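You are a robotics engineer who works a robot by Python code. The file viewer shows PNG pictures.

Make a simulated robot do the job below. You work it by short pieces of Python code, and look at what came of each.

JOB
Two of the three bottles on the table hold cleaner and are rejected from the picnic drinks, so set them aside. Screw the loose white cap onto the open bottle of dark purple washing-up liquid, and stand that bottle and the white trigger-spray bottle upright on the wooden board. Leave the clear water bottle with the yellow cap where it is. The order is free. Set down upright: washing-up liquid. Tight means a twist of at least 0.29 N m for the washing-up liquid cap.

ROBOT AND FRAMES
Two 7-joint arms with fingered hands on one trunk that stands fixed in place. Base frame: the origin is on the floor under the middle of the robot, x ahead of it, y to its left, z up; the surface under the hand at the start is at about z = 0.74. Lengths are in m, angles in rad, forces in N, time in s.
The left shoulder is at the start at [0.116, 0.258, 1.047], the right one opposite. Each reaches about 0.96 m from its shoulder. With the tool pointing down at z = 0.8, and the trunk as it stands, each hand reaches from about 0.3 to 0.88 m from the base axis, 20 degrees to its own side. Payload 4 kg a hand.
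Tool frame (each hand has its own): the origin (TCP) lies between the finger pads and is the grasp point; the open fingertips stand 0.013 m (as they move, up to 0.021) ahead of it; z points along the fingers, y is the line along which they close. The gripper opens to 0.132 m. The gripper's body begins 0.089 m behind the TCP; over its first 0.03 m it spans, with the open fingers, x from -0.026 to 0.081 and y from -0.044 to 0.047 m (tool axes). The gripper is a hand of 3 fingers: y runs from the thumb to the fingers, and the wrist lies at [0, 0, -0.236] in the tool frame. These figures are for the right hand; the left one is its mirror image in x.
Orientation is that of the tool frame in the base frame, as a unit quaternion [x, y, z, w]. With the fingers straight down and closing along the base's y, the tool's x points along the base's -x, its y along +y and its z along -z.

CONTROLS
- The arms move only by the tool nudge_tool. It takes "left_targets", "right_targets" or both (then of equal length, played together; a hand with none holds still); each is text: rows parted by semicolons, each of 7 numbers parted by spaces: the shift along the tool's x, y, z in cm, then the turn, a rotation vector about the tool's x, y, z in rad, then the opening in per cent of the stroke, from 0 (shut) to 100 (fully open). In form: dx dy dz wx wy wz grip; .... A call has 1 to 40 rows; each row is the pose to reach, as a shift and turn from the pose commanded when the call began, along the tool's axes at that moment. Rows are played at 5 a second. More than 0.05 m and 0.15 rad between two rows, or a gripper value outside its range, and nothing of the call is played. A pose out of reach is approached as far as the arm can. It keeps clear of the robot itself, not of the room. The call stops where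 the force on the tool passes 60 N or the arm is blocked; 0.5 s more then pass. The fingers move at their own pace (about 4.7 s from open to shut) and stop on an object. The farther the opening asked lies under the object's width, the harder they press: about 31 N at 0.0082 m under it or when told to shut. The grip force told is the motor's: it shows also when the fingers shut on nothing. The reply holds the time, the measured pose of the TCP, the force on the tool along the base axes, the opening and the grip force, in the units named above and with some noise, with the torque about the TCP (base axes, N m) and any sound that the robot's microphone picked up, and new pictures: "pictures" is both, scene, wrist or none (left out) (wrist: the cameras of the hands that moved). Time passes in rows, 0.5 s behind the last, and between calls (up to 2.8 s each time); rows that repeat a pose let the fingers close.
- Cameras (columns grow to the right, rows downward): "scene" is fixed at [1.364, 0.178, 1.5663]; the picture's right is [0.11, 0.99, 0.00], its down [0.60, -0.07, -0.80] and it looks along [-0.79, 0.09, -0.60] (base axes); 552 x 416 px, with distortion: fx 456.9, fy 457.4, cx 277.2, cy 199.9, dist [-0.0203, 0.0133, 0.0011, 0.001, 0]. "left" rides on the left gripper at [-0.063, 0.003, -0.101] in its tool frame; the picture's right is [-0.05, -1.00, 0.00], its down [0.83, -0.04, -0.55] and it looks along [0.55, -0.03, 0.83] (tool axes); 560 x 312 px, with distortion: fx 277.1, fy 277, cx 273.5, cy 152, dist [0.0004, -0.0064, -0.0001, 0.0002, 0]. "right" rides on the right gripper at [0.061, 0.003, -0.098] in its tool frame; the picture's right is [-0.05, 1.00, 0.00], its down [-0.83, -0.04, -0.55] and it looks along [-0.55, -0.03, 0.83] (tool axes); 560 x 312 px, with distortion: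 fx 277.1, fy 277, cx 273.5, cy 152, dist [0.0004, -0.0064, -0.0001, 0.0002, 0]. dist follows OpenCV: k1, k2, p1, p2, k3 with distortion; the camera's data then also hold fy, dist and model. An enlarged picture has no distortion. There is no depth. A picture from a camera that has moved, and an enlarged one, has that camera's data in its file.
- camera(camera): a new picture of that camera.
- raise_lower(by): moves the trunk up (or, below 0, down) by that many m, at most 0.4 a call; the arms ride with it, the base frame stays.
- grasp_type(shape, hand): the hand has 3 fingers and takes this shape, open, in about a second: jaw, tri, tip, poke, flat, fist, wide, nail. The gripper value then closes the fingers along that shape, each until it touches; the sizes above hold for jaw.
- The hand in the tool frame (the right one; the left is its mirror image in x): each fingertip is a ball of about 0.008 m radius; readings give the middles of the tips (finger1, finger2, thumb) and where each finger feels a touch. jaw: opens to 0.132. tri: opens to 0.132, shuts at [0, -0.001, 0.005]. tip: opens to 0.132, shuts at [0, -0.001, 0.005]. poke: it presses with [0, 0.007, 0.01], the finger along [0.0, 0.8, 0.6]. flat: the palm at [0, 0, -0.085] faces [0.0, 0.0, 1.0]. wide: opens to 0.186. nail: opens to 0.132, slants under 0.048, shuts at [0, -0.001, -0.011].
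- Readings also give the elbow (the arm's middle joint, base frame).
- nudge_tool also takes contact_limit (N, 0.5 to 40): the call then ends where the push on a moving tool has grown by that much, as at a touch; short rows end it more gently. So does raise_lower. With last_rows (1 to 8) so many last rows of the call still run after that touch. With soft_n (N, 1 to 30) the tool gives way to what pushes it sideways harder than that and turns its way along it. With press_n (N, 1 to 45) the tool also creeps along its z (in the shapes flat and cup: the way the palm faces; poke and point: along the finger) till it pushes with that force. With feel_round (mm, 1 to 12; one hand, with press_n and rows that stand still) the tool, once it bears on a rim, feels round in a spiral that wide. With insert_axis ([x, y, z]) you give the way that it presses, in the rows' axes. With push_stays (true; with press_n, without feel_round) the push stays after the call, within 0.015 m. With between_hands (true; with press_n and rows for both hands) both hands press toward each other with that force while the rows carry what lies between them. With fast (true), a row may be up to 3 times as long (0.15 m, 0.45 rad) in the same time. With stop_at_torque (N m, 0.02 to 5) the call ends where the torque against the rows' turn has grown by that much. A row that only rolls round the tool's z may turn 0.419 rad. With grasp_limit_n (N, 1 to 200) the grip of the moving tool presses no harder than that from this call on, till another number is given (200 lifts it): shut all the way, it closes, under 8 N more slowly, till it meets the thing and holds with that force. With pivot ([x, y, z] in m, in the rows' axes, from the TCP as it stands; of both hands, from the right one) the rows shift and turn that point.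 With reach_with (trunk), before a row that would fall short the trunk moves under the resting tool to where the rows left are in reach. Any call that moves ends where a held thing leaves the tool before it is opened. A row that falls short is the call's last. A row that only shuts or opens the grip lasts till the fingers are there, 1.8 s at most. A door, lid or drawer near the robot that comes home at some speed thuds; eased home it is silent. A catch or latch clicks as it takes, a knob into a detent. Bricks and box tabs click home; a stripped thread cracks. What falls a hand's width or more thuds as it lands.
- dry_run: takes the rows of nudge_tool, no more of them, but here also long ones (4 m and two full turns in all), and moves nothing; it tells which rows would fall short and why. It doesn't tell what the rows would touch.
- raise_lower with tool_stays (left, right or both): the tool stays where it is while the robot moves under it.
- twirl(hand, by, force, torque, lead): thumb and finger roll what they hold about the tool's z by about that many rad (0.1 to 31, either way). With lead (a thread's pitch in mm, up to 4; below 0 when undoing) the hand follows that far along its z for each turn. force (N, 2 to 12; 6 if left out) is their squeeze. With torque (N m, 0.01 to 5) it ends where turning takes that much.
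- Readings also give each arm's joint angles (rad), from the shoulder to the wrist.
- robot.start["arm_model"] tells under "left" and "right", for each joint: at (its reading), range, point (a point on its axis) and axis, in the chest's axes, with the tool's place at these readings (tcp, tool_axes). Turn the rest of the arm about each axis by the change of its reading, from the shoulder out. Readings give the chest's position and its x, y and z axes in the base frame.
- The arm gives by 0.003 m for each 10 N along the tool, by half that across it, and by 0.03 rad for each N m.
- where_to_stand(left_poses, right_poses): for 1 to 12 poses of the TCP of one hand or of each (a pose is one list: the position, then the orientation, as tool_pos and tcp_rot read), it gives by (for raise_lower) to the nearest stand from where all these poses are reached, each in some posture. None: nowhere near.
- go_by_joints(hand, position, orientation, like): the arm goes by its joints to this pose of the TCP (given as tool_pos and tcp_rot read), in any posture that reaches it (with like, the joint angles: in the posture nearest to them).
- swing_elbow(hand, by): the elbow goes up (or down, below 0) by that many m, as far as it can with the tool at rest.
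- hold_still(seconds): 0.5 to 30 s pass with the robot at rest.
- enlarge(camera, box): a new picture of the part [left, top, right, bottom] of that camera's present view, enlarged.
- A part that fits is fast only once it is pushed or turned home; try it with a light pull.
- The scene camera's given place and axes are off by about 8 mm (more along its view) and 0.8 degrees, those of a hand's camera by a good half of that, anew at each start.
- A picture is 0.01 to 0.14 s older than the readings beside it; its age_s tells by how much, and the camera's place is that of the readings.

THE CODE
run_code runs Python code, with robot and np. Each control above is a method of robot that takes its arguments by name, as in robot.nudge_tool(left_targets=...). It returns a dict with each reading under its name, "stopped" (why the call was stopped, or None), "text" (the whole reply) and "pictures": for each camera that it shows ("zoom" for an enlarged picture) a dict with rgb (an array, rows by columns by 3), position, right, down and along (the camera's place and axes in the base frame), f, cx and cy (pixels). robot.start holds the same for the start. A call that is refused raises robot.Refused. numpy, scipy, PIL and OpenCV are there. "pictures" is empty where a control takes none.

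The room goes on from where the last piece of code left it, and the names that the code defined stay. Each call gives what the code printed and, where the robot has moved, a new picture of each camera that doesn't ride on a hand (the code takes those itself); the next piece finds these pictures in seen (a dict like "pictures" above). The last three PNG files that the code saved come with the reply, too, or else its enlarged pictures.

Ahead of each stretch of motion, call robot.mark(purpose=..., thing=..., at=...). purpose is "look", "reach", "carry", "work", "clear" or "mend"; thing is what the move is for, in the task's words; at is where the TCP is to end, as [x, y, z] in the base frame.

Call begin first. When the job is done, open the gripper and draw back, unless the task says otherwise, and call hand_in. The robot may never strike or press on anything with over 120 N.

Request:
begin()

```text
The code runs in /workdir/runs/start0.
time: 0.0
left_tool_pos: [0.3037, 0.4269, 1.1691]
left_tcp_rot: [0.0, 1.0, 0.0, 0.0]
left_ft_force: [-0.1, -0.4, -0.3]
left_torque: [-0.01, 0.02, -0.02]
left_grip_width: 0.1319
left_grip_force: 0.0
left_shape: jaw
left_fingertips: [[-0.0123, 0.0742, 0.0051], [0.0127, 0.0737, 0.0051], [0.0006, -0.0759, 0.004]]
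left_joint angles: [1.11, 2.302, -0.161, 1.888, -0.782, 2.014, -1.426]
left_elbow: [-0.0173, 0.5155, 1.2266]
right_tool_pos: [0.5631, 0.048, 1.1627]
right_tcp_rot: [0.0, 1.0, -0.001, 0.0]
right_ft_force: [0.0, -0.3, -0.2]
right_torque: [0.01, 0.02, 0.03]
right_grip_width: 0.1323
right_grip_force: 0.1
right_shape: jaw
right_fingertips: [[0.0126, 0.0737, 0.0042], [-0.0118, 0.0741, 0.0063], [0.0001, -0.0749, 0.0034]]
right_joint angles: [2.436, 0.099, -1.276, 1.293, 2.037, -2.011, -0.19]
right_elbow: [0.4037, -0.2633, 1.2299]
trunk travel left (down, up): [-0.102, 0.359]
chest position: [0.0838, 0.0026, 1.0586]
chest axes: [[0.9453, -0.0006, -0.3262], [0.0, 1.0, -0.0019], [0.3262, 0.0018, 0.9453]]
at 0 s; pictures: scene
```

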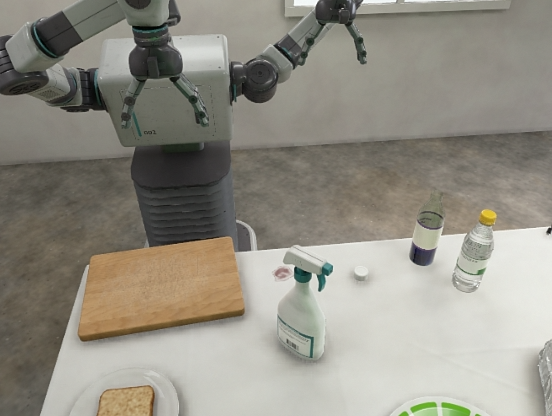

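```python
import json
print(robot.start.keys())
print(robot.start['arm_model'])
s=robot.start['pictures']['scene']
print({k:v for k,v in s.items() if k!='rgb'})
from PIL import Image
z1=robot.enlarge(camera='scene',box=[390,180,510,300])
z2=robot.enlarge(camera='scene',box=[260,235,390,365])
z3=robot.enlarge(camera='scene',box=[60,220,260,370])
print({k:v for k,v in z1['pictures']['zoom'].items() if k!='rgb'}, z1['pictures']['zoom']['rgb'].shape)
print(z1['text'])
```

```text
dict_keys(['stopped', 'text', 'time', 'left_tool_pos', 'left_tcp_rot', 'left_ft_force', 'left_torque', 'left_grip_width', 'left_grip_force', 'left_shape', 'left_fingertips', 'left_joint angles', 'left_elbow', 'right_tool_pos', 'right_tcp_rot', 'right_ft_force', 'right_torque', 'right_grip_width', 'right_grip_force', 'right_shape', 'right_fingertips', 'right_joint angles', 'right_elbow', 'trunk travel left (down, up)', 'chest position', 'chest axes', 'pictures', 'arm_model'])
{'left': {'at': [1.1102, 2.30122, -0.16127, 1.88827, -0.78261, 2.01498, -1.42593], 'range': [[-1.15192, 2.96706], [-0.40143, 2.56563], [-2.56563, 2.56563], [0.03491, 2.51327], [-2.86234, 2.86234], [-2.00713, 2.00713], [-3.00197, 3.00197]], 'point': [[0.0353, 0.1827, 0.0002], [0.0352, 0.2562, 0.0003], [-0.0258, 0.332, 0.0304], [-0.1512, 0.5122, 0.1269], [-0.0802, 0.5199, 0.2273], [0.0889, 0.4221, 0.4012], [0.107, 0.4223, 0.3493]], 'axis': [[0.0006, -1.0, -0.0018], [0.4408, -0.0013, 0.8976], [0.5994, -0.744, -0.2954], [0.5887, 0.6598, -0.467], [-0.7023, 0.1315, -0.6996], [0.1353, 0.9895, 0.0502], [-0.3293, -0.0029, 0.9442]], 'slides': [False, False, False, False, False, False, False], 'tcp': [0.1667, 0.4228, 0.1781], 'tool_axes': [[-0.9442, 0.0, -0.3293], [-0.001, 1.0, 0.0027], [0.3293, 0.0029, -0.9442]]}, 'right': {'at': [2.437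, 0.09913, -1.27618, 1.29329, 2.03628, -2.00975, -0.18954], 'range': [[-1.15192, 2.96706], [-0.40143, 2.56563], [-2.56563, 2.56563], [0.03491, 2.51327], [-2.86234, 2.86234], [-2.00713, 2.00713], [-3.00197, 3.00197]], 'point': [[0.0355, -0.1866, -0.0005], [0.0356, -0.2602, -0.0006], [0.1009, -0.2703, 0.0769], [0.2483, -0.2641, 0.266], [0.2716, -0.1695, 0.3416], [0.3371, 0.043, 0.479], [0.3552, 0.0431, 0.4271]], 'axis': [[0.0006, -1.0, -0.0018], [0.7646, 0.0016, -0.6445], [0.6414, -0.0999, 0.7607], [-0.75, -0.2905, 0.5942], [0.0203, 0.8878, 0.4597], [0.9274, -0.1885, 0.323], [0.3294, 0.0026, -0.9442]], 'slides': [False, False, False, False, False, False, False], 'tcp': [0.415, 0.0436, 0.2559], 'tool_axes': [[-0.9442, 0.0001, -0.3294], [-0.0008, 1.0, 0.0025], [0.3294, 0.0026, -0.9442]]}}
{'position': array([1.364 , 0.178 , 1.5663]), 'right': array([0.1129, 0.9936, 0.    ]), 'down': array([ 0.5976, -0.0679, -0.7989]), 'along': array([-0.7938,  0.0902, -0.6015]), 'f': 456.9, 'cx': 277.2, 'cy': 199.9, 'fy': 457.4, 'dist': array([-0.0203,  0.0133,  0.0011,  0.001 ,  0.    ]), 'model': 'radial', 'age_s': 0.093}
{'position': array([1.364 , 0.178 , 1.5663]), 'right': array([0.1129, 0.9936, 0.    ]), 'down': array([ 0.5976, -0.0679, -0.7989]), 'along': array([-0.7938,  0.0902, -0.6015]), 'f': 1585.2, 'cx': -324.9, 'cy': 69.6, 'age_s': 0.093} (417, 552, 3)
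3.47 times; it has an f, cx and cy of its own
at 0 s; pictures: 002_zoom.png, 003_zoom.png, 004_zoom.png
```

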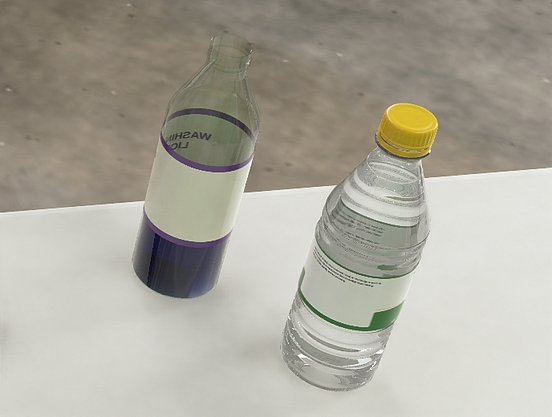

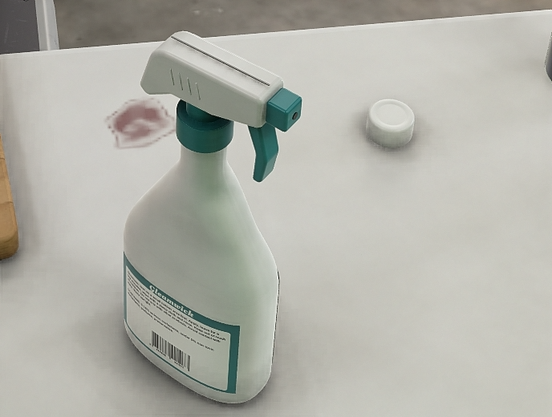

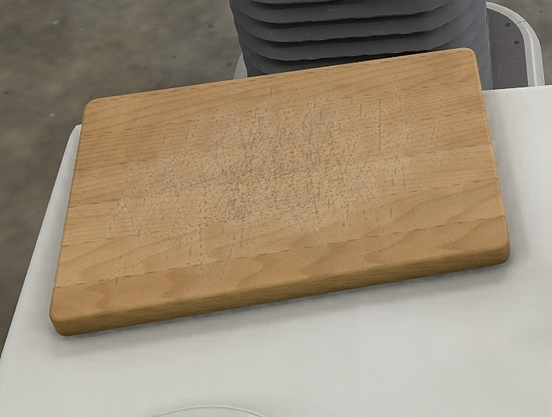

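```python
import cv2
from scipy.spatial.transform import Rotation as R
def ray(p,u,v):
    if 'dist' in p and p.get('dist') is not None:
        K=np.array([[p['f'],0,p['cx']],[0,p.get('fy',p['f']),p['cy']],[0,0,1]])
        x,y=cv2.undistortPoints(np.array([[[u,v]]],float),K,np.array(p['dist']))[0,0]
    else:
        x=(u-p['cx'])/p['f']; y=(v-p['cy'])/p.get('fy',p['f'])
    d=np.array(p['along'])+x*np.array(p['right'])+y*np.array(p['down'])
    return np.array(p['position']),d/np.linalg.norm(d)
def onz(p,u,v,z):
    o,d=ray(p,u,v); return o+d*(z-o[2])/d[2]
def proj(p,P):
    d=np.array(P,float)-p['position']
    z=d@p['along']; x=d@p['right']/z; y=d@p['down']/z
    if 'dist' in p and p.get('dist') is not None:
        k1,k2,p1,p2,k3=p['dist']; r2=x*x+y*y; a=1+k1*r2+k2*r2*r2
        x,y=x*a+2*p1*x*y+p2*(r2+2*x*x), y*a+p1*(r2+2*y*y)+2*p2*x*y
    return np.stack([p['cx']+p['f']*x,p['cy']+p.get('fy',p['f'])*y],-1)
def tri(*obs):
    A=np.zeros((3,3));b=np.zeros(3)
    rs=[ray(*o) for o in obs]
    for o,d in rs:
        M=np.eye(3)-np.outer(d,d);A+=M;b+=M@o
    P=np.linalg.solve(A,b)
    return P,[np.linalg.norm(np.cross(P-o,d)) for o,d in rs]
def save(p,name,s=1):
    im=Image.fromarray(np.asarray(p['rgb']).astype(np.uint8))
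    if s!=1: im=im.resize((int(im.width*s),int(im.height*s)),Image.LANCZOS)
    im.save(name)
np.set_printoptions(precision=4,suppress=True)
Z1,Z2,Z3=[z['pictures']['zoom'] for z in (z1,z2,z3)]
print('wash base',onz(Z1,175,272,.74))
print('water base',onz(Z1,329,355,.74))
print('cap',onz(Z2,389,132,.74),onz(Z2,391,114,.757))
print('spray',onz(Z2,195,355,.74))
for uv in [(88,100),(475,47),(509,245),(50,318)]: print('board',onz(Z3,*uv,.76))
print('edge',onz(Z2,0,55,.74),onz(Z2,552,11,.74))
L0=robot.camera(camera='left')['pictures']['left']; R0=robot.camera(camera='right')['pictures']['right']
save(L0,'l.png',2);save(R0,'r.png',2);save(s,'s.png',2)
```

```text
wash base [0.5631 0.6418 0.74  ]
water base [0.6549 0.7188 0.74  ]
cap [0.6066 0.4698 0.74  ] [0.6041 0.4701 0.757 ]
spray [0.7875 0.2914 0.74  ]
board [ 0.4794 -0.1953  0.76  ]
board [0.4461 0.1614 0.76  ]
board [0.692  0.1806 0.76  ]
board [ 0.723  -0.1737  0.76  ]
edge [0.4874 0.1771 0.74  ] [0.4863 0.6422 0.74  ]
at 0 s; pictures: l.png, r.png, s.png
```

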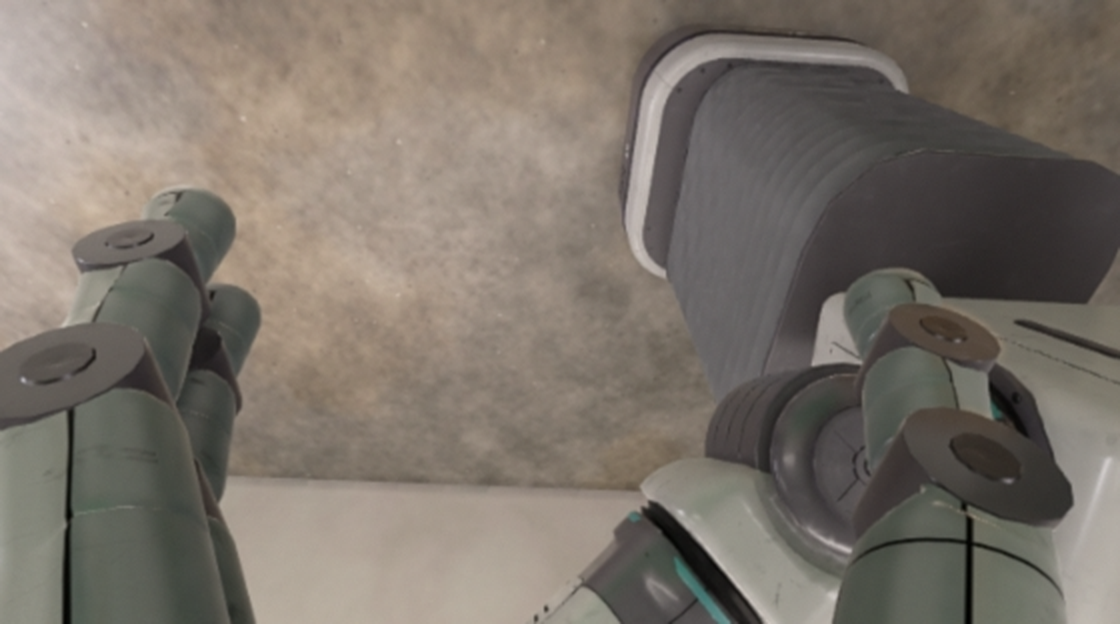

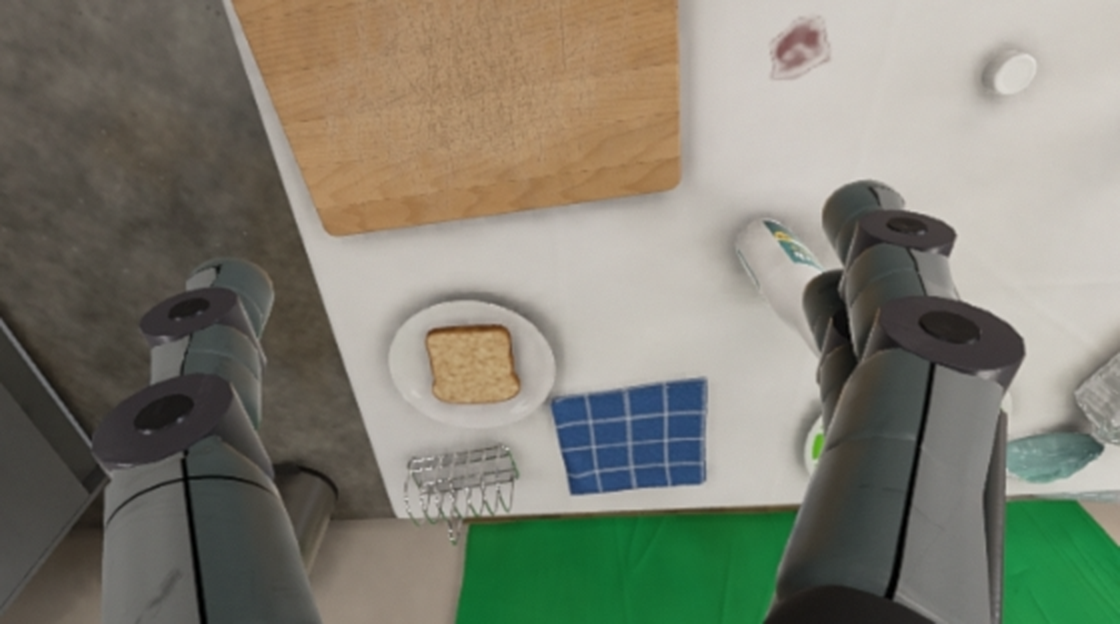

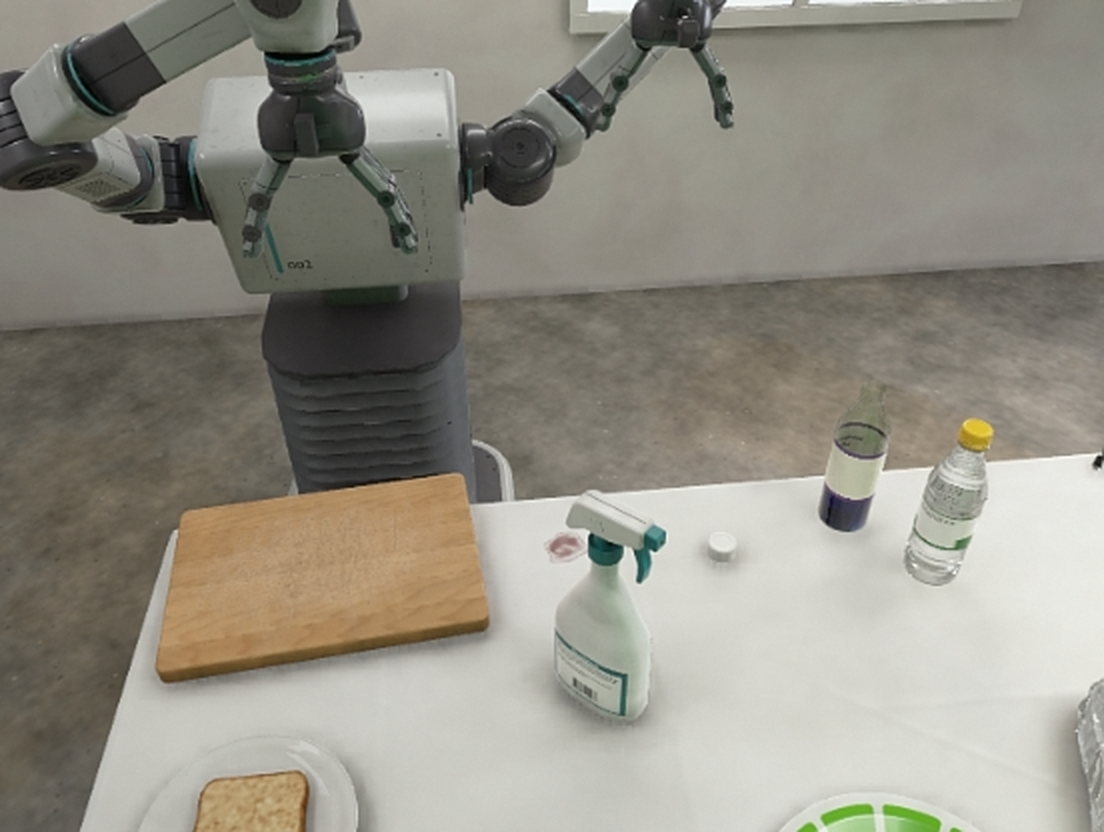

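```python
def zoom(cam,box): return robot.enlarge(camera=cam,box=box)['pictures']['zoom']
Ra=zoom('right',[370,0,540,95]); Rb=zoom('right',[290,60,450,190]); Sa=zoom('scene',[335,250,385,295])
print({k:v for k,v in R0.items() if k!='rgb'})
print(Ra['rgb'].shape,Rb['rgb'].shape,Sa['rgb'].shape)
```

```text
{'position': array([0.5003, 0.051 , 1.2605]), 'right': array([ 0.052 ,  0.9986, -0.0007]), 'down': array([ 0.8307, -0.043 ,  0.5551]), 'along': array([ 0.5543, -0.0294, -0.8318]), 'f': 277.1, 'cx': 273.5, 'cy': 152.0, 'fy': 277.0, 'dist': array([ 0.0004, -0.0064, -0.0001,  0.0002,  0.    ]), 'model': 'radial', 'age_s': 0.028}
(312, 560, 3) (312, 560, 3) (417, 552, 3)
at 0 s; pictures: 007_zoom.png, 008_zoom.png, 009_zoom.png
```

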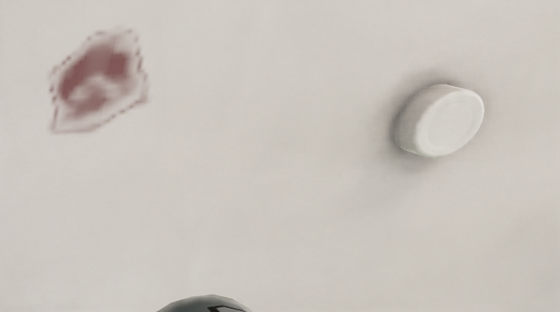

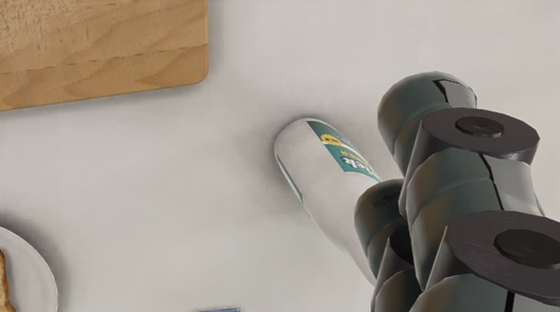

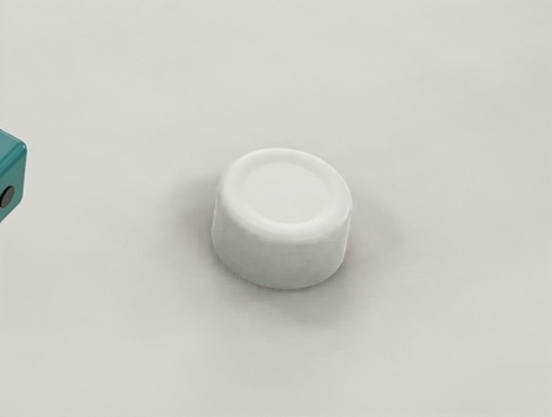

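```python
print('cap top',tri((Ra,451,123),(Sa,286,193)))
print('stain',tri((Ra,53,131),(Z2,118,148)), tri((Ra,146,99),(Z2,176,131)))
print('board corner',tri((Rb,205,74),(Z3,507,246)))
print('board corner2',tri((R0,165,116),(Z3,52,319)))
o,d=ray(Sa,286,193); D=(np.array([.605,.47,.75])-o)@Sa['along']; print('cap dia',138/Sa['f']*D)
Sb=zoom('scene',[400,185,470,235]); Sc=zoom('scene',[390,215,460,272]); Sd=zoom('scene',[272,238,345,300])
```

```text
cap top (array([0.6173, 0.4581, 0.7608]), [np.float64(0.011210682791726117), np.float64(0.011210682791726042)])
stain (array([0.6132, 0.251 , 0.7497]), [np.float64(0.009679035842554497), np.float64(0.009679035842554464)]) (array([0.5999, 0.2976, 0.7481]), [np.float64(0.009001929270623937), np.float64(0.0090019292706239)])
board corner (array([0.6986, 0.1712, 0.7641]), [np.float64(0.007980988430678581), np.float64(0.007980988430678553)])
board corner2 (array([ 0.731 , -0.1709,  0.77  ]), [np.float64(0.003005631538063185), np.float64(0.003005631538063156)])
cap dia 0.03649055794569068
at 0 s; pictures: 010_zoom.png, 011_zoom.png, 012_zoom.png
```

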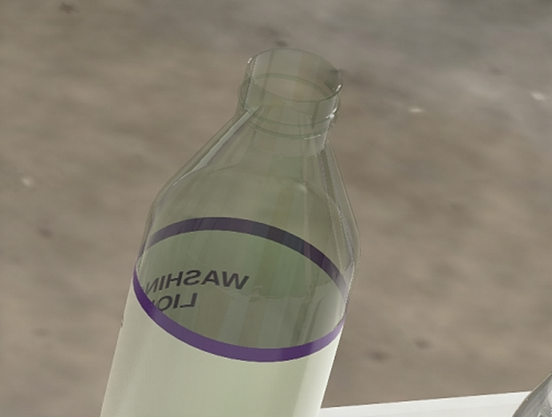

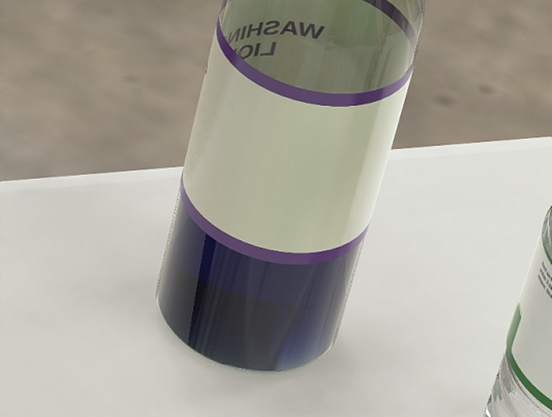

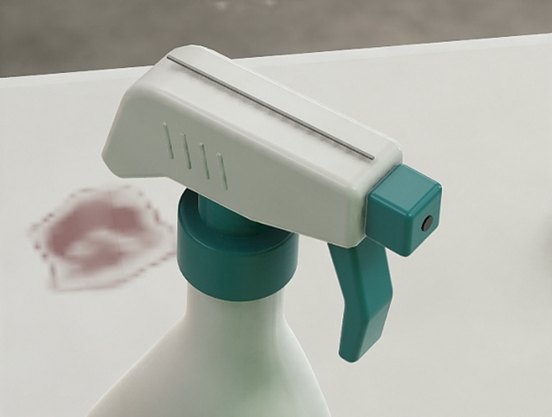

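```python
st=robot.start
def pose(r,h): return np.array(r[h+'_tool_pos']),R.from_quat(r[h+'_tcp_rot'])
def tips(r,h):
    p,q=pose(r,h); return p+q.apply(np.array(r[h+'_fingertips']))
def sph(p,c,rad,n=60):
    d=c-p['position'];D=np.linalg.norm(d);d/=D
    a=np.cross(d,[0.3,0.2,1]);a/=np.linalg.norm(a);b=np.cross(d,a)
    t=np.linspace(0,2*np.pi,n)
    return c-d*rad*rad/D+rad*np.sqrt(1-(rad/D)**2)*(np.outer(np.cos(t),a)+np.outer(np.sin(t),b))
def circ(c,rad,n=60):
    t=np.linspace(0,2*np.pi,n); return np.array(c)+rad*np.stack([np.cos(t),np.sin(t),0*t],1)
def over(p,curves,sc=2,col=(255,0,0)):
    im=cv2.resize(np.asarray(p['rgb']).astype(np.uint8),None,fx=sc,fy=sc,interpolation=cv2.INTER_CUBIC)
    for c in curves:
        for u,v in np.atleast_2d(proj(p,c)):
            if abs(u)<5000 and abs(v)<5000: cv2.circle(im,(int(round((u+.5)*sc-.5)),int(round((v+.5)*sc-.5))),1,col,-1)
    return im
for h in ('left','right'): print(proj(s,tips(st,h)))
Se=zoom('scene',[110,70,220,140]); Sf=zoom('scene',[288,15,378,75])
Image.fromarray(over(Se,[sph(Se,t,.008,24) for t in tips(st,'right')])).save('a.png')
Image.fromarray(over(Sf,[sph(Sf,t,.008,24) for t in tips(st,'left')])).save('b.png')
Image.fromarray(np.vstack([over(L0,[sph(L0,t,.008) for t in tips(st,'left')]),over(R0,[sph(R0,t,.008) for t in tips(st,'right')])])).save('c.png')
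```

```text
[[361.0093  64.7806]
 [358.1803  61.1194]
 [298.8577  64.905 ]]
[[201.1599 119.3364]
 [201.2181 126.1847]
 [122.0004 126.1041]]
at 0 s; pictures: a.png, b.png, c.png
```

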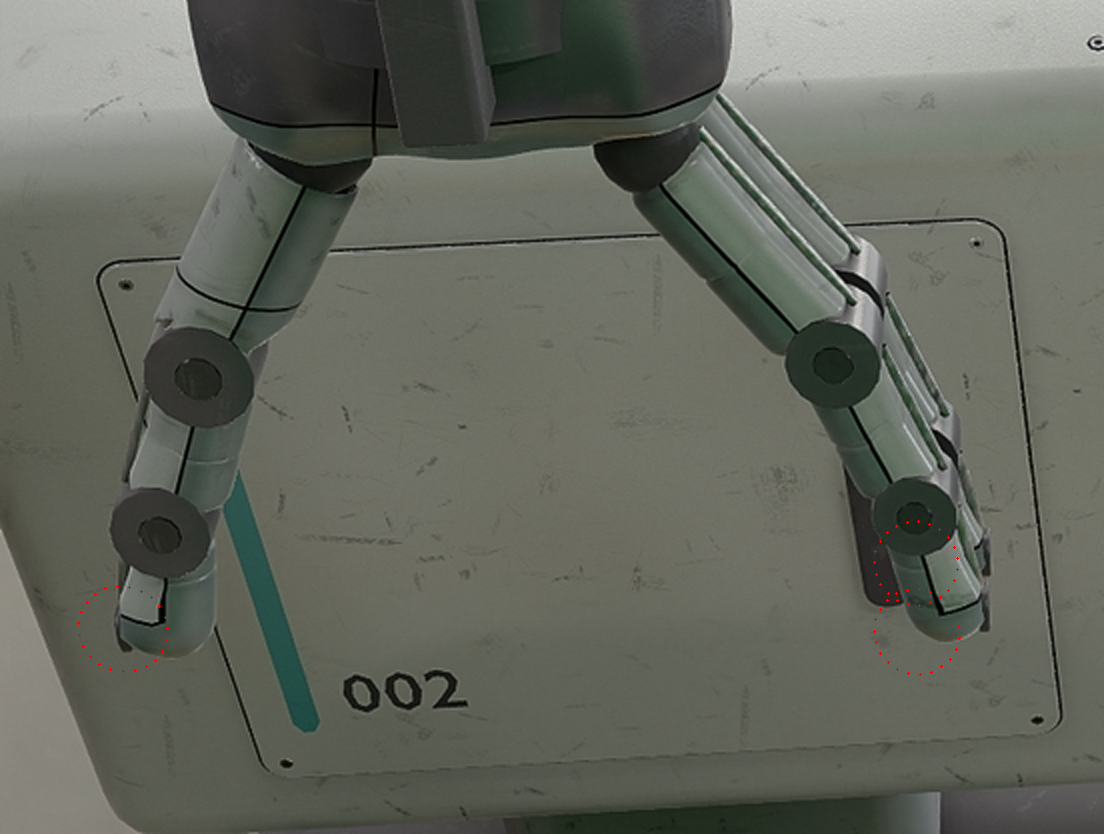

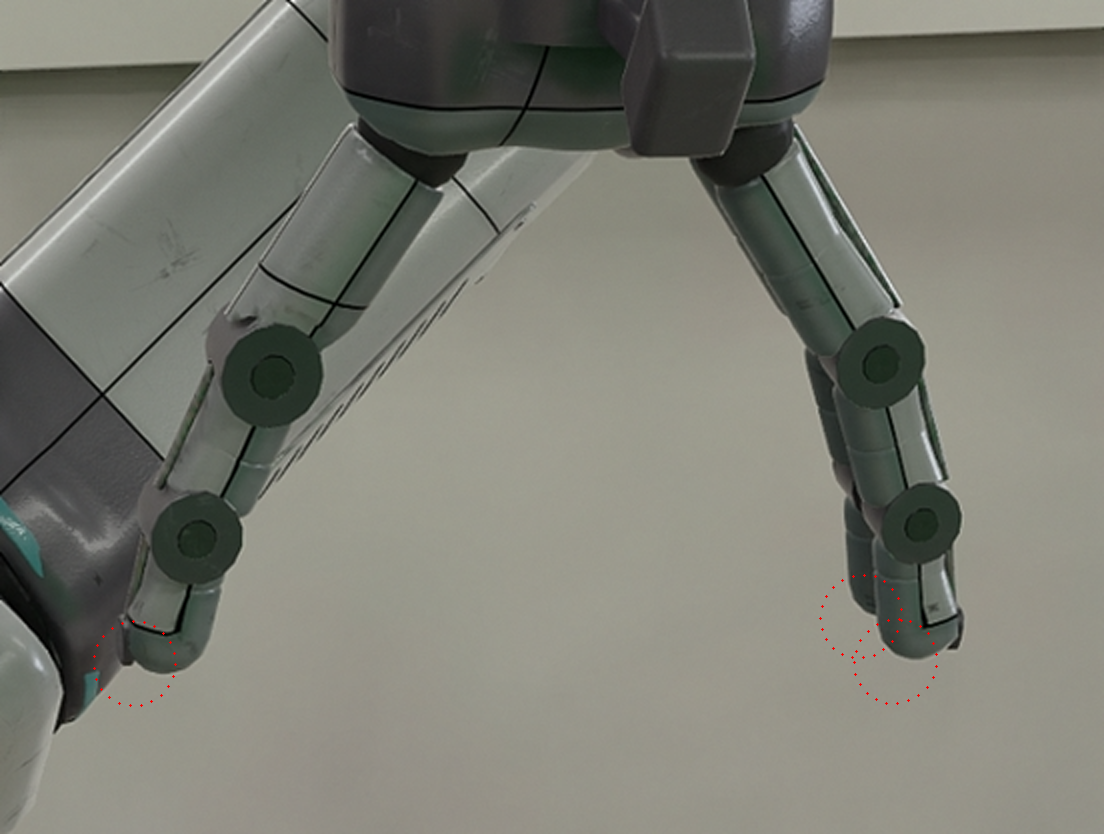

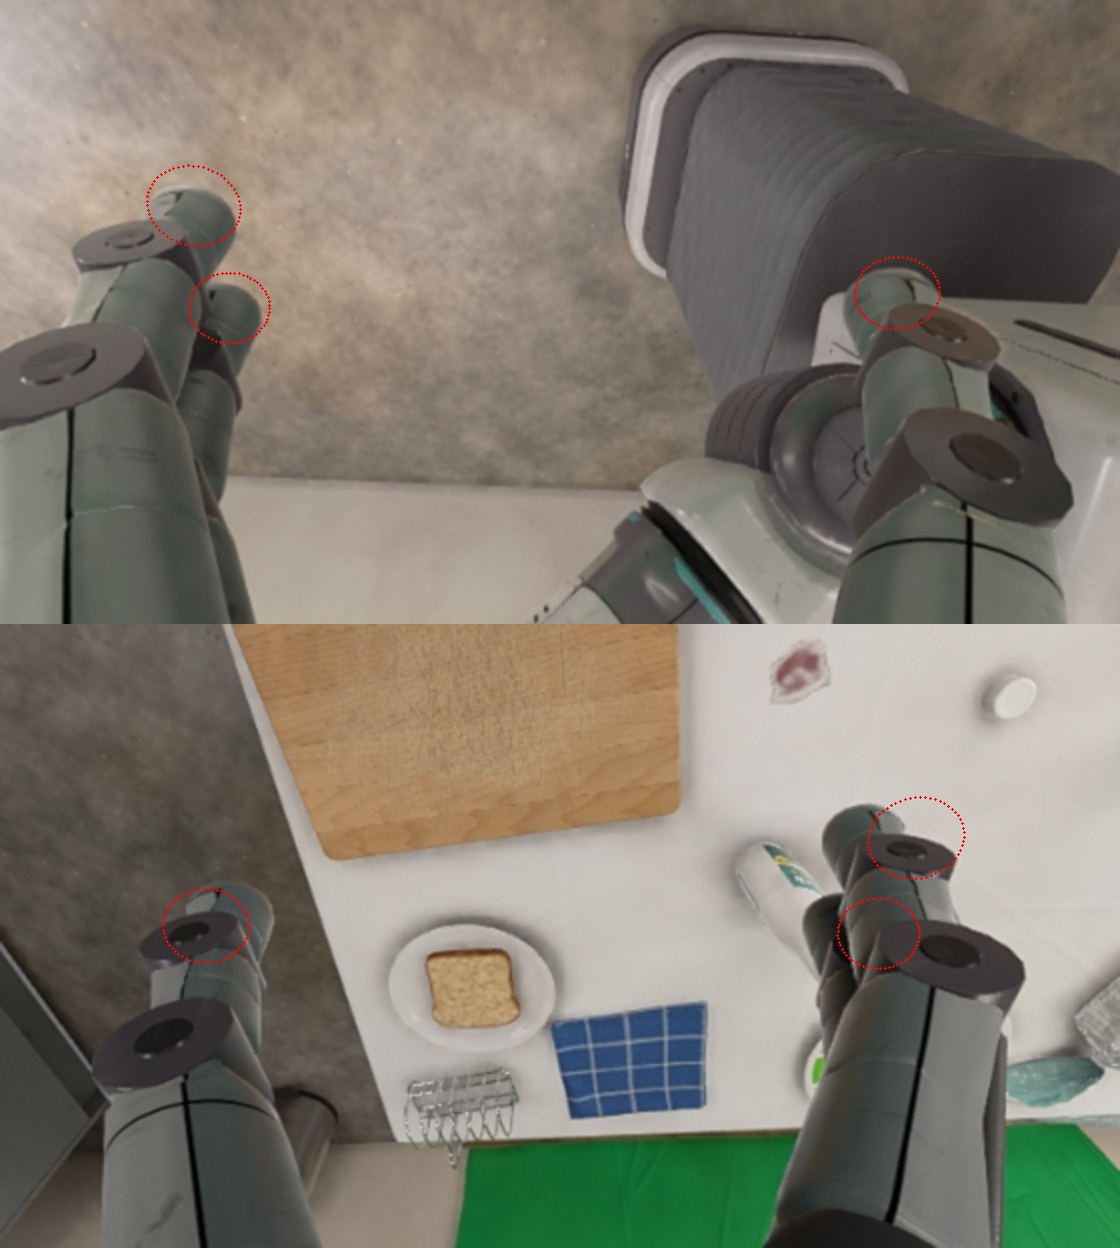

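```python
from scipy.optimize import least_squares
CAL={'scene':np.zeros(6),'left':np.zeros(6),'right':np.zeros(6)}
def tag(c,*ps):
    for p in ps: p['cam']=c
tag('scene',s,Z1,Z2,Z3,Sa,Sb,Sc,Sd,Se,Sf);tag('left',L0);tag('right',R0,Ra,Rb)
def zoom(cam,box):
    p=robot.enlarge(camera=cam,box=[int(round(b)) for b in box])['pictures']['zoom'];p['cam']=cam;return p
def shot(cam):
    p=robot.camera(camera=cam)['pictures'][cam];p['cam']=cam;return p
def C(p,cal=None):
    c=(cal or CAL)[p['cam']]
    M=np.stack([p['right'],p['down'],p['along']],1)
    M2=M@R.from_rotvec(c[3:]).as_matrix()
    q=dict(p);q['position']=np.array(p['position'])+M@c[:3];q['right'],q['down'],q['along']=M2.T
    return q
def tp(r,h,v):
    p,q=pose(r,h);return p+q.apply(v)
f1=[.0123,.074,.005];f2=[-.0123,.074,.005];th=[0,-.075,.004]
KN=[(Se,84,306,tp(st,'right',th),.0012),(Se,472,300,tp(st,'right',f2),.0012),(Sf,84,315.5,tp(st,'left',th),.0012),(Sf,459,309.5,tp(st,'left',f2),.0012),
(L0,94,113.5,tp(st,'left',f2),.0007),(L0,110,159.5,tp(st,'left',f1),.0007),(L0,446,153.5,tp(st,'left',th),.0007),
(R0,432.5,108.5,tp(st,'right',f1),.0007),(R0,419.5,151.5,tp(st,'right',f2),.0007),(R0,115,147.5,tp(st,'right',th),.0007)]
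OB={'cap':[(Ra,451,123),(Sa,286,193)],'t_st1':[(Ra,53,131),(Z2,118,148)],'t_st2':[(Ra,146,99),(Z2,176,131)],
'bc1':[(Rb,205,74),(Z3,507,246)],'bc2':[(R0,165,116),(Z3,52,319)]}
SG={'bc1':.003,'bc2':.003}
def perr(p,u,v,P):
    D=(P-p['position'])@p['along']; return (proj(p,P)-[u,v])/p['f']*D
def bundle():
    names=list(OB)
    x0=np.concatenate([CAL['scene'],CAL['left'],CAL['right'],[.74]]+[tri(*[(C(p),u,v) for p,u,v in OB[n]])[0] for n in names])
    def f(x,show=False):
        cal={'scene':x[:6],'left':x[6:12],'right':x[12:18]}
        r=[x[:6]/[.006,.006,.012,.01,.01,.01],x[6:12]/[.003,.003,.007,.006,.006,.006],x[12:18]/[.003,.003,.007,.006,.006,.006],[(x[18]-TZ[0])/TZ[1]]]
        for p,u,v,P,sg in KN:
            e=perr(C(p,cal),u,v,P);r.append(e/sg)
            if show: print('kn',p['cam'],(e*1000).round(1),end='; ')
        for i,n in enumerate(names):
            P=x[19+3*i:22+3*i]
            es=[perr(C(p,cal),u,v,P) for p,u,v in OB[n]]
            r+= [e/SG.get(n,.001) for e in es]
            if n.startswith('t_'): r.append([(P[2]-x[18])/.0005])
            if show: print('\n',n,P,(np.array(es)*1000).round(1).tolist(),end='')
        return np.concatenate(r)
    so=least_squares(f,x0,x_scale=.01);x=so.x;f(x,True)
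    CAL.update(scene=x[:6],left=x[6:12],right=x[12:18]);print('\n',CAL,'table',x[18])
    return {n:x[19+3*i:22+3*i] for i,n in enumerate(names)}
TZ=(.74,.005)
PT=bundle()
def at_axis(p,u,v,xy):
    o,d=ray(C(p),u,v);t=((np.array(xy[:2])-o[:2])@d[:2])/(d[:2]@d[:2]);return o+t*d
tz=.742
wb=onz(C(Sc),247,316,tz);print('wash base',wb,'top',at_axis(Sb,295,75,wb),'ring',at_axis(Sb,289,102,wb),'neck base',at_axis(Sb,285,127,wb),'shoulder',at_axis(Sb,253,225,wb))
print('dia',180/Sc['f']*((wb-Sc['position'])@Sc['along']), 97/Sb['f']*((at_axis(Sb,295,75,wb)-Sb['position'])@Sb['along']))
w2=onz(C(Z1),329,355,tz);print('water',w2,at_axis(Z1,411,117,w2))
sb=onz(C(Z2),197,355,tz);print('spray',sb,'collar',at_axis(Sd,238,222,sb),'top',at_axis(Sd,240,90,sb))
zt=at_axis(Sd,240,90,sb)[2];print(onz(C(Sd),168,57,zt),onz(C(Sd),373,157,zt))
for uv in [(88,100),(475,47),(509,245),(50,318)]: print('board',onz(C(Z3),*uv,.765))
```

```text
kn scene [-0.7 -0.4]; kn scene [0.7 0.1]; kn scene [-0.4 -0.3]; kn scene [0.1 0.5]; kn left [-0.1 -0.8]; kn left [0.2 0.7]; kn left [-0.1 -0.1]; kn right [ 0.1 -0.4]; kn right [0.  0.7]; kn right [ 0.1 -0.2]; 
 cap [0.6181 0.46   0.757 ] [[0.3, 0.0], [-0.3, 0.3]]
 t_st1 [0.6139 0.2514 0.742 ] [[0.3, -0.3], [-0.3, 0.5]]
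 t_st2 [0.6003 0.2986 0.7418] [[-0.8, 0.2], [0.7, -0.7]]
 bc1 [0.7019 0.1701 0.7575] [[-0.0, 0.0], [0.0, -0.0]]
 bc2 [ 0.7354 -0.1808  0.7617] [[-0.4, 0.1], [0.4, 0.1]]
 {'scene': array([-0.0003,  0.0013, -0.0077, -0.0061, -0.0061,  0.0041]), 'left': array([ 0.0009, -0.0036,  0.0012,  0.0012, -0.0001, -0.0003]), 'right': array([ 0.0021,  0.0015, -0.0126, -0.0009,  0.0006,  0.0014])} table 0.7418828720535553
wash base [0.5789 0.6289 0.742 ] top [0.5786 0.6285 0.9489] ring [0.5788 0.6287 0.9392] neck base [0.5791 0.6292 0.9302] shoulder [0.5781 0.6276 0.8928]
dia 0.06251375151133401 0.028012523325721024
water [0.6702 0.7057 0.742 ] [0.6694 0.7047 0.9541]
spray [0.8002 0.2837 0.742 ] collar [0.8001 0.2829 0.9665] top [0.7999 0.2821 1.0152]
[0.7854 0.2653 1.0152] [0.8279 0.3116 1.0152]
board [ 0.495  -0.2031  0.765 ]
board [0.4642 0.1521 0.765 ]
board [0.7072 0.1718 0.765 ]
board [ 0.7367 -0.1816  0.765 ]
at 0 s; pictures: none, as the robot has not moved
```

```python
from scipy.spatial.transform import Slerp
last=st; GR={'left':100.,'right':100.}
def side(head,pitch):
    a,b=np.radians([head,pitch]);z=np.array([np.cos(a)*np.cos(b),np.sin(a)*np.cos(b),-np.sin(b)]);y=np.array([-np.sin(a),np.cos(a),0])
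    return R.from_matrix(np.stack([np.cross(y,z),y,z],1))
def down(yaw): return R.from_euler('z',yaw,degrees=True)*R.from_quat([0,1,0,0])
def fmt(h,seq,base=None):
    p0,q0=base or pose(last,h)
    return '; '.join(' '.join('%.4f'%v for v in [*(q0.inv().apply(np.array(p)-p0)*100),*(q0.inv()*q).as_rotvec(),min(100,max(0,g))]) for p,q,g in seq)
def plan(h,wps,v=.04,w=.13,sm=3):
    p0,q0=pose(last,h);P=[p0];Q=[q0];G=[GR[h]];T=[0.]
    for wp in wps:
        p,q,g=wp[:3];vv=wp[3] if len(wp)>3 else v
        p=np.array(p,float);T.append(T[-1]+max(np.linalg.norm(p-P[-1])/vv,(Q[-1].inv()*q).magnitude()/w,.05));P.append(p);Q.append(q);G.append(g)
    P=np.array(P);sl=Slerp(T,R.concatenate(Q));n=int(np.ceil(T[-1]+sm));out=[]
    for k in range(1,n+1):
        t=(T[-1]+sm)*k/n;ts=np.clip(np.linspace(t-sm,t,41),0,T[-1])
        out.append((np.array([np.interp(ts,T,P[:,i]).mean() for i in range(3)]),sl(ts).mean(),float(np.interp(min(t,T[-1]),T,G))))
    return out
def show(r,h):
    print('t',r.get('time'),'stopped:',r['stopped'])
    for l in r['text'].split('\n'):
        if not l.startswith(('left_','right_','time','trunk','chest')) or l.startswith(h): print('  ',l)
def go(h,seq,**kw):
    global last
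    r=robot.nudge_tool(**{h+'_targets':fmt(h,seq)},**kw);last=r;GR[h]=seq[-1][2];show(r,h);return r
def dry(h,seq):
    print(robot.dry_run(**{h+'_targets':fmt(h,seq)})['text'])
qS=side(47.5,20);zS=qS.apply([0,0,1]);gS=np.array([.800,.284,.845])
WB=np.array([.585,.085]);SP=np.array([.635,-.10])
qH=side(45,12);zH=qH.apply([0,0,1]);gH=np.array([*WB,.88])
dry('right',[(gS-.15*zS,qS,85),(gS,qS,85),(gS+[0,0,.06],qS,85),([*SP,.905],qS,85),([*SP,.865],qS,85),(np.array([*SP,.865])-.1*zS,qS,85),(gH-.17*zH,qH,85),(gH,qH,85)])
dry('left',[([.579,.629,1.05],down(40),50),([.579,.629,.945],down(40),50),([.579,.629,1.0],down(40),50),([*WB,1.0],down(40),50),([*WB,.965],down(40),50),([*WB,1.03],down(40),50),([.618,.46,.86],down(130),50),([.618,.46,.76],down(130),50),([*WB,1.03],down(130),50)])
def fk(h,j,r=None):
    r=r or last;m=st['arm_model'][h];Rm=R.identity();t=np.zeros(3);pts=[]
    for i in range(7):
        a=np.array(m['axis'][i]);a/=np.linalg.norm(a);c=np.array(m['point'][i]);Ri=R.from_rotvec(a*(j[i]-m['at'][i]))
        pts.append(Rm.apply(c)+t);t=t+Rm.apply(c-Ri.apply(c));Rm=Rm*Ri
    A=np.array(r['chest axes']).T;cp=np.array(r['chest position'])
    return cp+A@(Rm.apply(m['tcp'])+t),R.from_matrix(A@Rm.as_matrix()@np.array(m['tool_axes']).T),cp+np.array(pts)@A.T
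def ik(h,p,q,j0):
    rg=np.array(st['arm_model'][h]['range']);j0=np.clip(j0,rg[:,0]+1e-3,rg[:,1]-1e-3)
    def f(j):
        a,b,_=fk(h,j);return np.r_[(a-p)*100,(b.inv()*q).as_rotvec()*20,(j-j0)*.1]
    so=least_squares(f,j0,bounds=rg.T);return so.x,np.linalg.norm(so.fun[:6])
print(fk('left',st['left_joint angles'])[0],fk('left',st['left_joint angles'])[1].as_quat())
j=np.array(st['left_joint angles'])
for p,y in [([.579,.629,1.05],40),([.579,.629,.945],40),([.58,.35,1.0],40),([*WB,1.0],40),([.618,.46,.76],130),([*WB,1.0],130)]:
    j,e=ik('left',np.array(p),down(y),j);print(p,y,j,round(e,3),fk('left',j)[2][3])
```

```text
right hand would fall short: row 7 (row 7: joint 3, 4 at its end (1 is at the shoulder); short by 0.076 m and 0.052 rad; another posture of the arm reaches the last pose; with reach_with the robot looks for a place from which the rows are in reach)
right fingertips at the last pose, as now bent (base frame): [[0.533, 0.138, 0.868], [0.537, 0.142, 0.891], [0.64, 0.034, 0.88]]
left hand would fall short: row 4, 5, 6, 7, 9 (row 4: the arm would meet the other arm; short by 0.075 m and 0.0 rad; the last pose is in reach with the trunk moved by 0.05 m; with reach_with the robot looks for a place from which the rows are in reach)
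left fingertips at the last pose, as now bent (base frame): [[0.519, 0.046, 1.026], [0.534, 0.027, 1.026], [0.641, 0.132, 1.027]]
[0.2996 0.4255 1.172 ] [-0.0002  1.      0.0004  0.0022]
[0.579, 0.629, 1.05] 40 [-0.0142  2.3451 -0.1054  1.0059 -0.6871  1.5816 -1.3336] 0.001 [0.2257 0.5039 1.2579]
[0.579, 0.629, 0.945] 40 [-0.0374  2.2506 -0.1425  1.1772 -0.7497  1.3728 -1.2714] 0.0 [0.2214 0.5257 1.2319]
[0.58, 0.35, 1.0] 40 [ 0.0593  2.5656  0.0909  1.6467 -0.6056  1.2897 -0.7503] 0.0 [0.2235 0.4413 1.3147]
[np.float64(0.585), np.float64(0.085), 1.0] 40 [-0.8498  2.5656  1.5128  1.517  -1.2443  1.7062  0.0875] 0.984 [0.3969 0.4174 1.1609]
[0.618, 0.46, 0.76] 130 [-1.1007  1.9308  1.2549  1.4257 -1.4938  1.3974  0.8985] 0.001 [0.2648 0.566  1.0582]
[np.float64(0.585), np.float64(0.085), 1.0] 130 [-0.8514  2.5656  1.515   1.517  -1.2457  1.7073  1.6588] 0.985 [0.397  0.4174 1.1605]
at 0 s; pictures: scene
```

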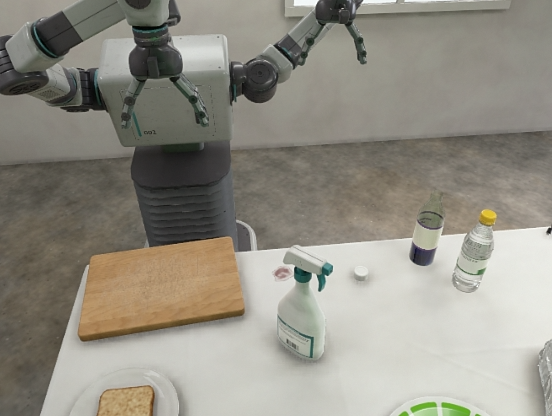

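```python
WB=np.array([.59,.085]);SP=np.array([.652,-.095])
qP=side(60,20);zP=qP.apply([0,0,1]);qH=side(60,12);zH=qH.apply([0,0,1]);gH=np.array([*WB,.885])
dry('right',[(gS-.15*zS,qS,80),(gS,qS,80),(gS+[0,0,.06],qS,80),([*SP,.905],qP,80),([*SP,.865],qP,80),(np.array([*SP,.865])-.10*zP,qP,80),([.515,-.115,.905],qH,80),(gH-.09*zH,qH,80),(gH,qH,80)])
seq=plan('right',[(gS-.21*zS+[0,0,.03],qS,85),(gS-.15*zS,qS,85)])
print(len(seq));dry('right',seq)
j=np.array(st['right_joint angles'])
for p,q,g in seq[::2]+[(gS,qS,0),(np.array([.72,.1,.9]),qS,0),(np.array([*SP,.865]),qP,0),(gH,qH,0)]:
    j,e=ik('right',p,q,j);print(p,j.round(2),round(e,3),fk('right',j)[2][3])
print(robot.where_to_stand(left_poses=[[*WB,z,*down(40).as_quat()] for z in (.96,1.0,1.03)])['text'])
```

```text
right hand would fall short: row 7 (row 7: joint 4 at its end (1 is at the shoulder); short by 0.017 m and 0.017 rad; another posture of the arm reaches the last pose; with reach_with the robot looks for a place from which the rows are in reach)
right fingertips at the last pose, as now bent (base frame): [[0.526, 0.123, 0.873], [0.529, 0.128, 0.896], [0.656, 0.05, 0.885]]
17
every row is in reach
right fingertips at the last pose, as now bent (base frame): [[0.65, 0.23, 0.884], [0.655, 0.236, 0.907], [0.762, 0.131, 0.896]]
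[0.5646 0.0493 1.1597] [ 2.43  0.1  -1.28  1.3   2.02 -1.99 -0.21] 0.0 [ 0.4068 -0.2608  1.2271]
[0.5755 0.0589 1.1368] [ 2.39  0.16 -1.3   1.46  1.91 -1.86 -0.24] 0.0 [ 0.4134 -0.2825  1.2143]
[0.593  0.0741 1.1004] [ 2.31  0.26 -1.33  1.69  1.72 -1.65 -0.29] 0.0 [ 0.4221 -0.3145  1.189 ]
[0.6105 0.0895 1.0638] [ 2.22  0.34 -1.39  1.89  1.47 -1.43 -0.32] 0.0 [ 0.4283 -0.3431  1.1577]
[0.6281 0.1048 1.0273] [ 2.11  0.42 -1.48  2.02  1.16 -1.22 -0.33] 0.0 [ 0.4322 -0.367   1.1187]
[0.6456 0.1201 0.9907] [ 1.96  0.47 -1.56  2.07  0.79 -1.01 -0.34] 0.0 [ 0.4332 -0.3844  1.0679]
[0.6655 0.1385 0.9525] [ 1.78  0.48 -1.6   2.    0.42 -0.79 -0.36] 0.001 [ 0.4304 -0.3872  1.0086]
[0.6927 0.1669 0.9123] [ 1.66  0.4  -1.61  1.83  0.25 -0.66 -0.36] 0.0 [ 0.4329 -0.3605  0.9689]
[0.7048 0.1801 0.8963] [ 1.63  0.35 -1.61  1.75  0.22 -0.63 -0.36] 0.0 [ 0.4352 -0.3445  0.9592]
[0.8   0.284 0.845] [ 1.6  -0.09 -1.64  1.02  0.29 -0.34 -0.44] 0.001 [ 0.4375 -0.1951  0.9474]
[0.72 0.1  0.9 ] [ 1.67  0.56 -1.63  1.85  0.27 -0.52 -0.39] 0.001 [ 0.4135 -0.4108  0.9753]
[ 0.652 -0.095  0.865] [ 1.91  1.14 -2.02  2.05  0.16  0.09 -0.4 ] 0.001 [ 0.2853 -0.5542  1.0352]
[0.59  0.085 0.885] [ 1.47  0.78 -1.62  2.11 -0.2  -0.33 -0.19] 0.001 [ 0.3561 -0.4745  0.9363]
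by: 0.1
at 0 s; pictures: scene
```

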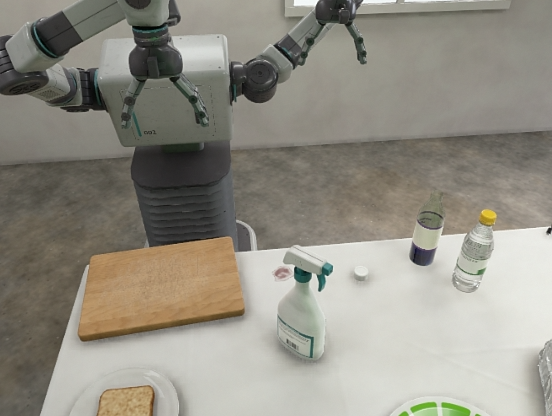

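```python
robot.mark(purpose='reach',thing='white trigger-spray bottle',at=gS.tolist())
r=go('right',seq)
R1=shot('right');r1=last;save(R1,'r.png',2)
u,v=proj(C(s),pose(last,'right')[0]);Sg=zoom('scene',[u-70,v-55,u+110,v+80]);print(u,v)
Image.fromarray(over(C(Sg),[sph(C(Sg),t,.008,24) for t in tips(last,'right')])).save('a.png')
```

```text
t 4.7 stopped: None
   right_tool_pos: [0.7045, 0.1786, 0.8994]
   right_tcp_rot: [-0.329, 0.751, 0.231, 0.524]
   right_ft_force: [-0.7, 0.1, 0.3]
   right_torque: [0.0, 0.0, 0.05]
   right_grip_width: 0.1118
   right_grip_force: 0.1
   right_shape: jaw
   right_fingertips: [[0.0125, 0.0638, 0.0048], [-0.0119, 0.0636, 0.0044], [-0.0001, -0.0655, 0.0035]]
   right_joint angles: [1.756, 0.365, -1.737, 1.756, 0.173, -0.588, -0.185]
   right_elbow: [0.4373, -0.3476, 0.9965]
   right joints allow a turn about the tool's z of: [3.491, -4.363]
244.29106728359955 264.49061927757975
at 5 s; pictures: scene, r.png, a.png
```

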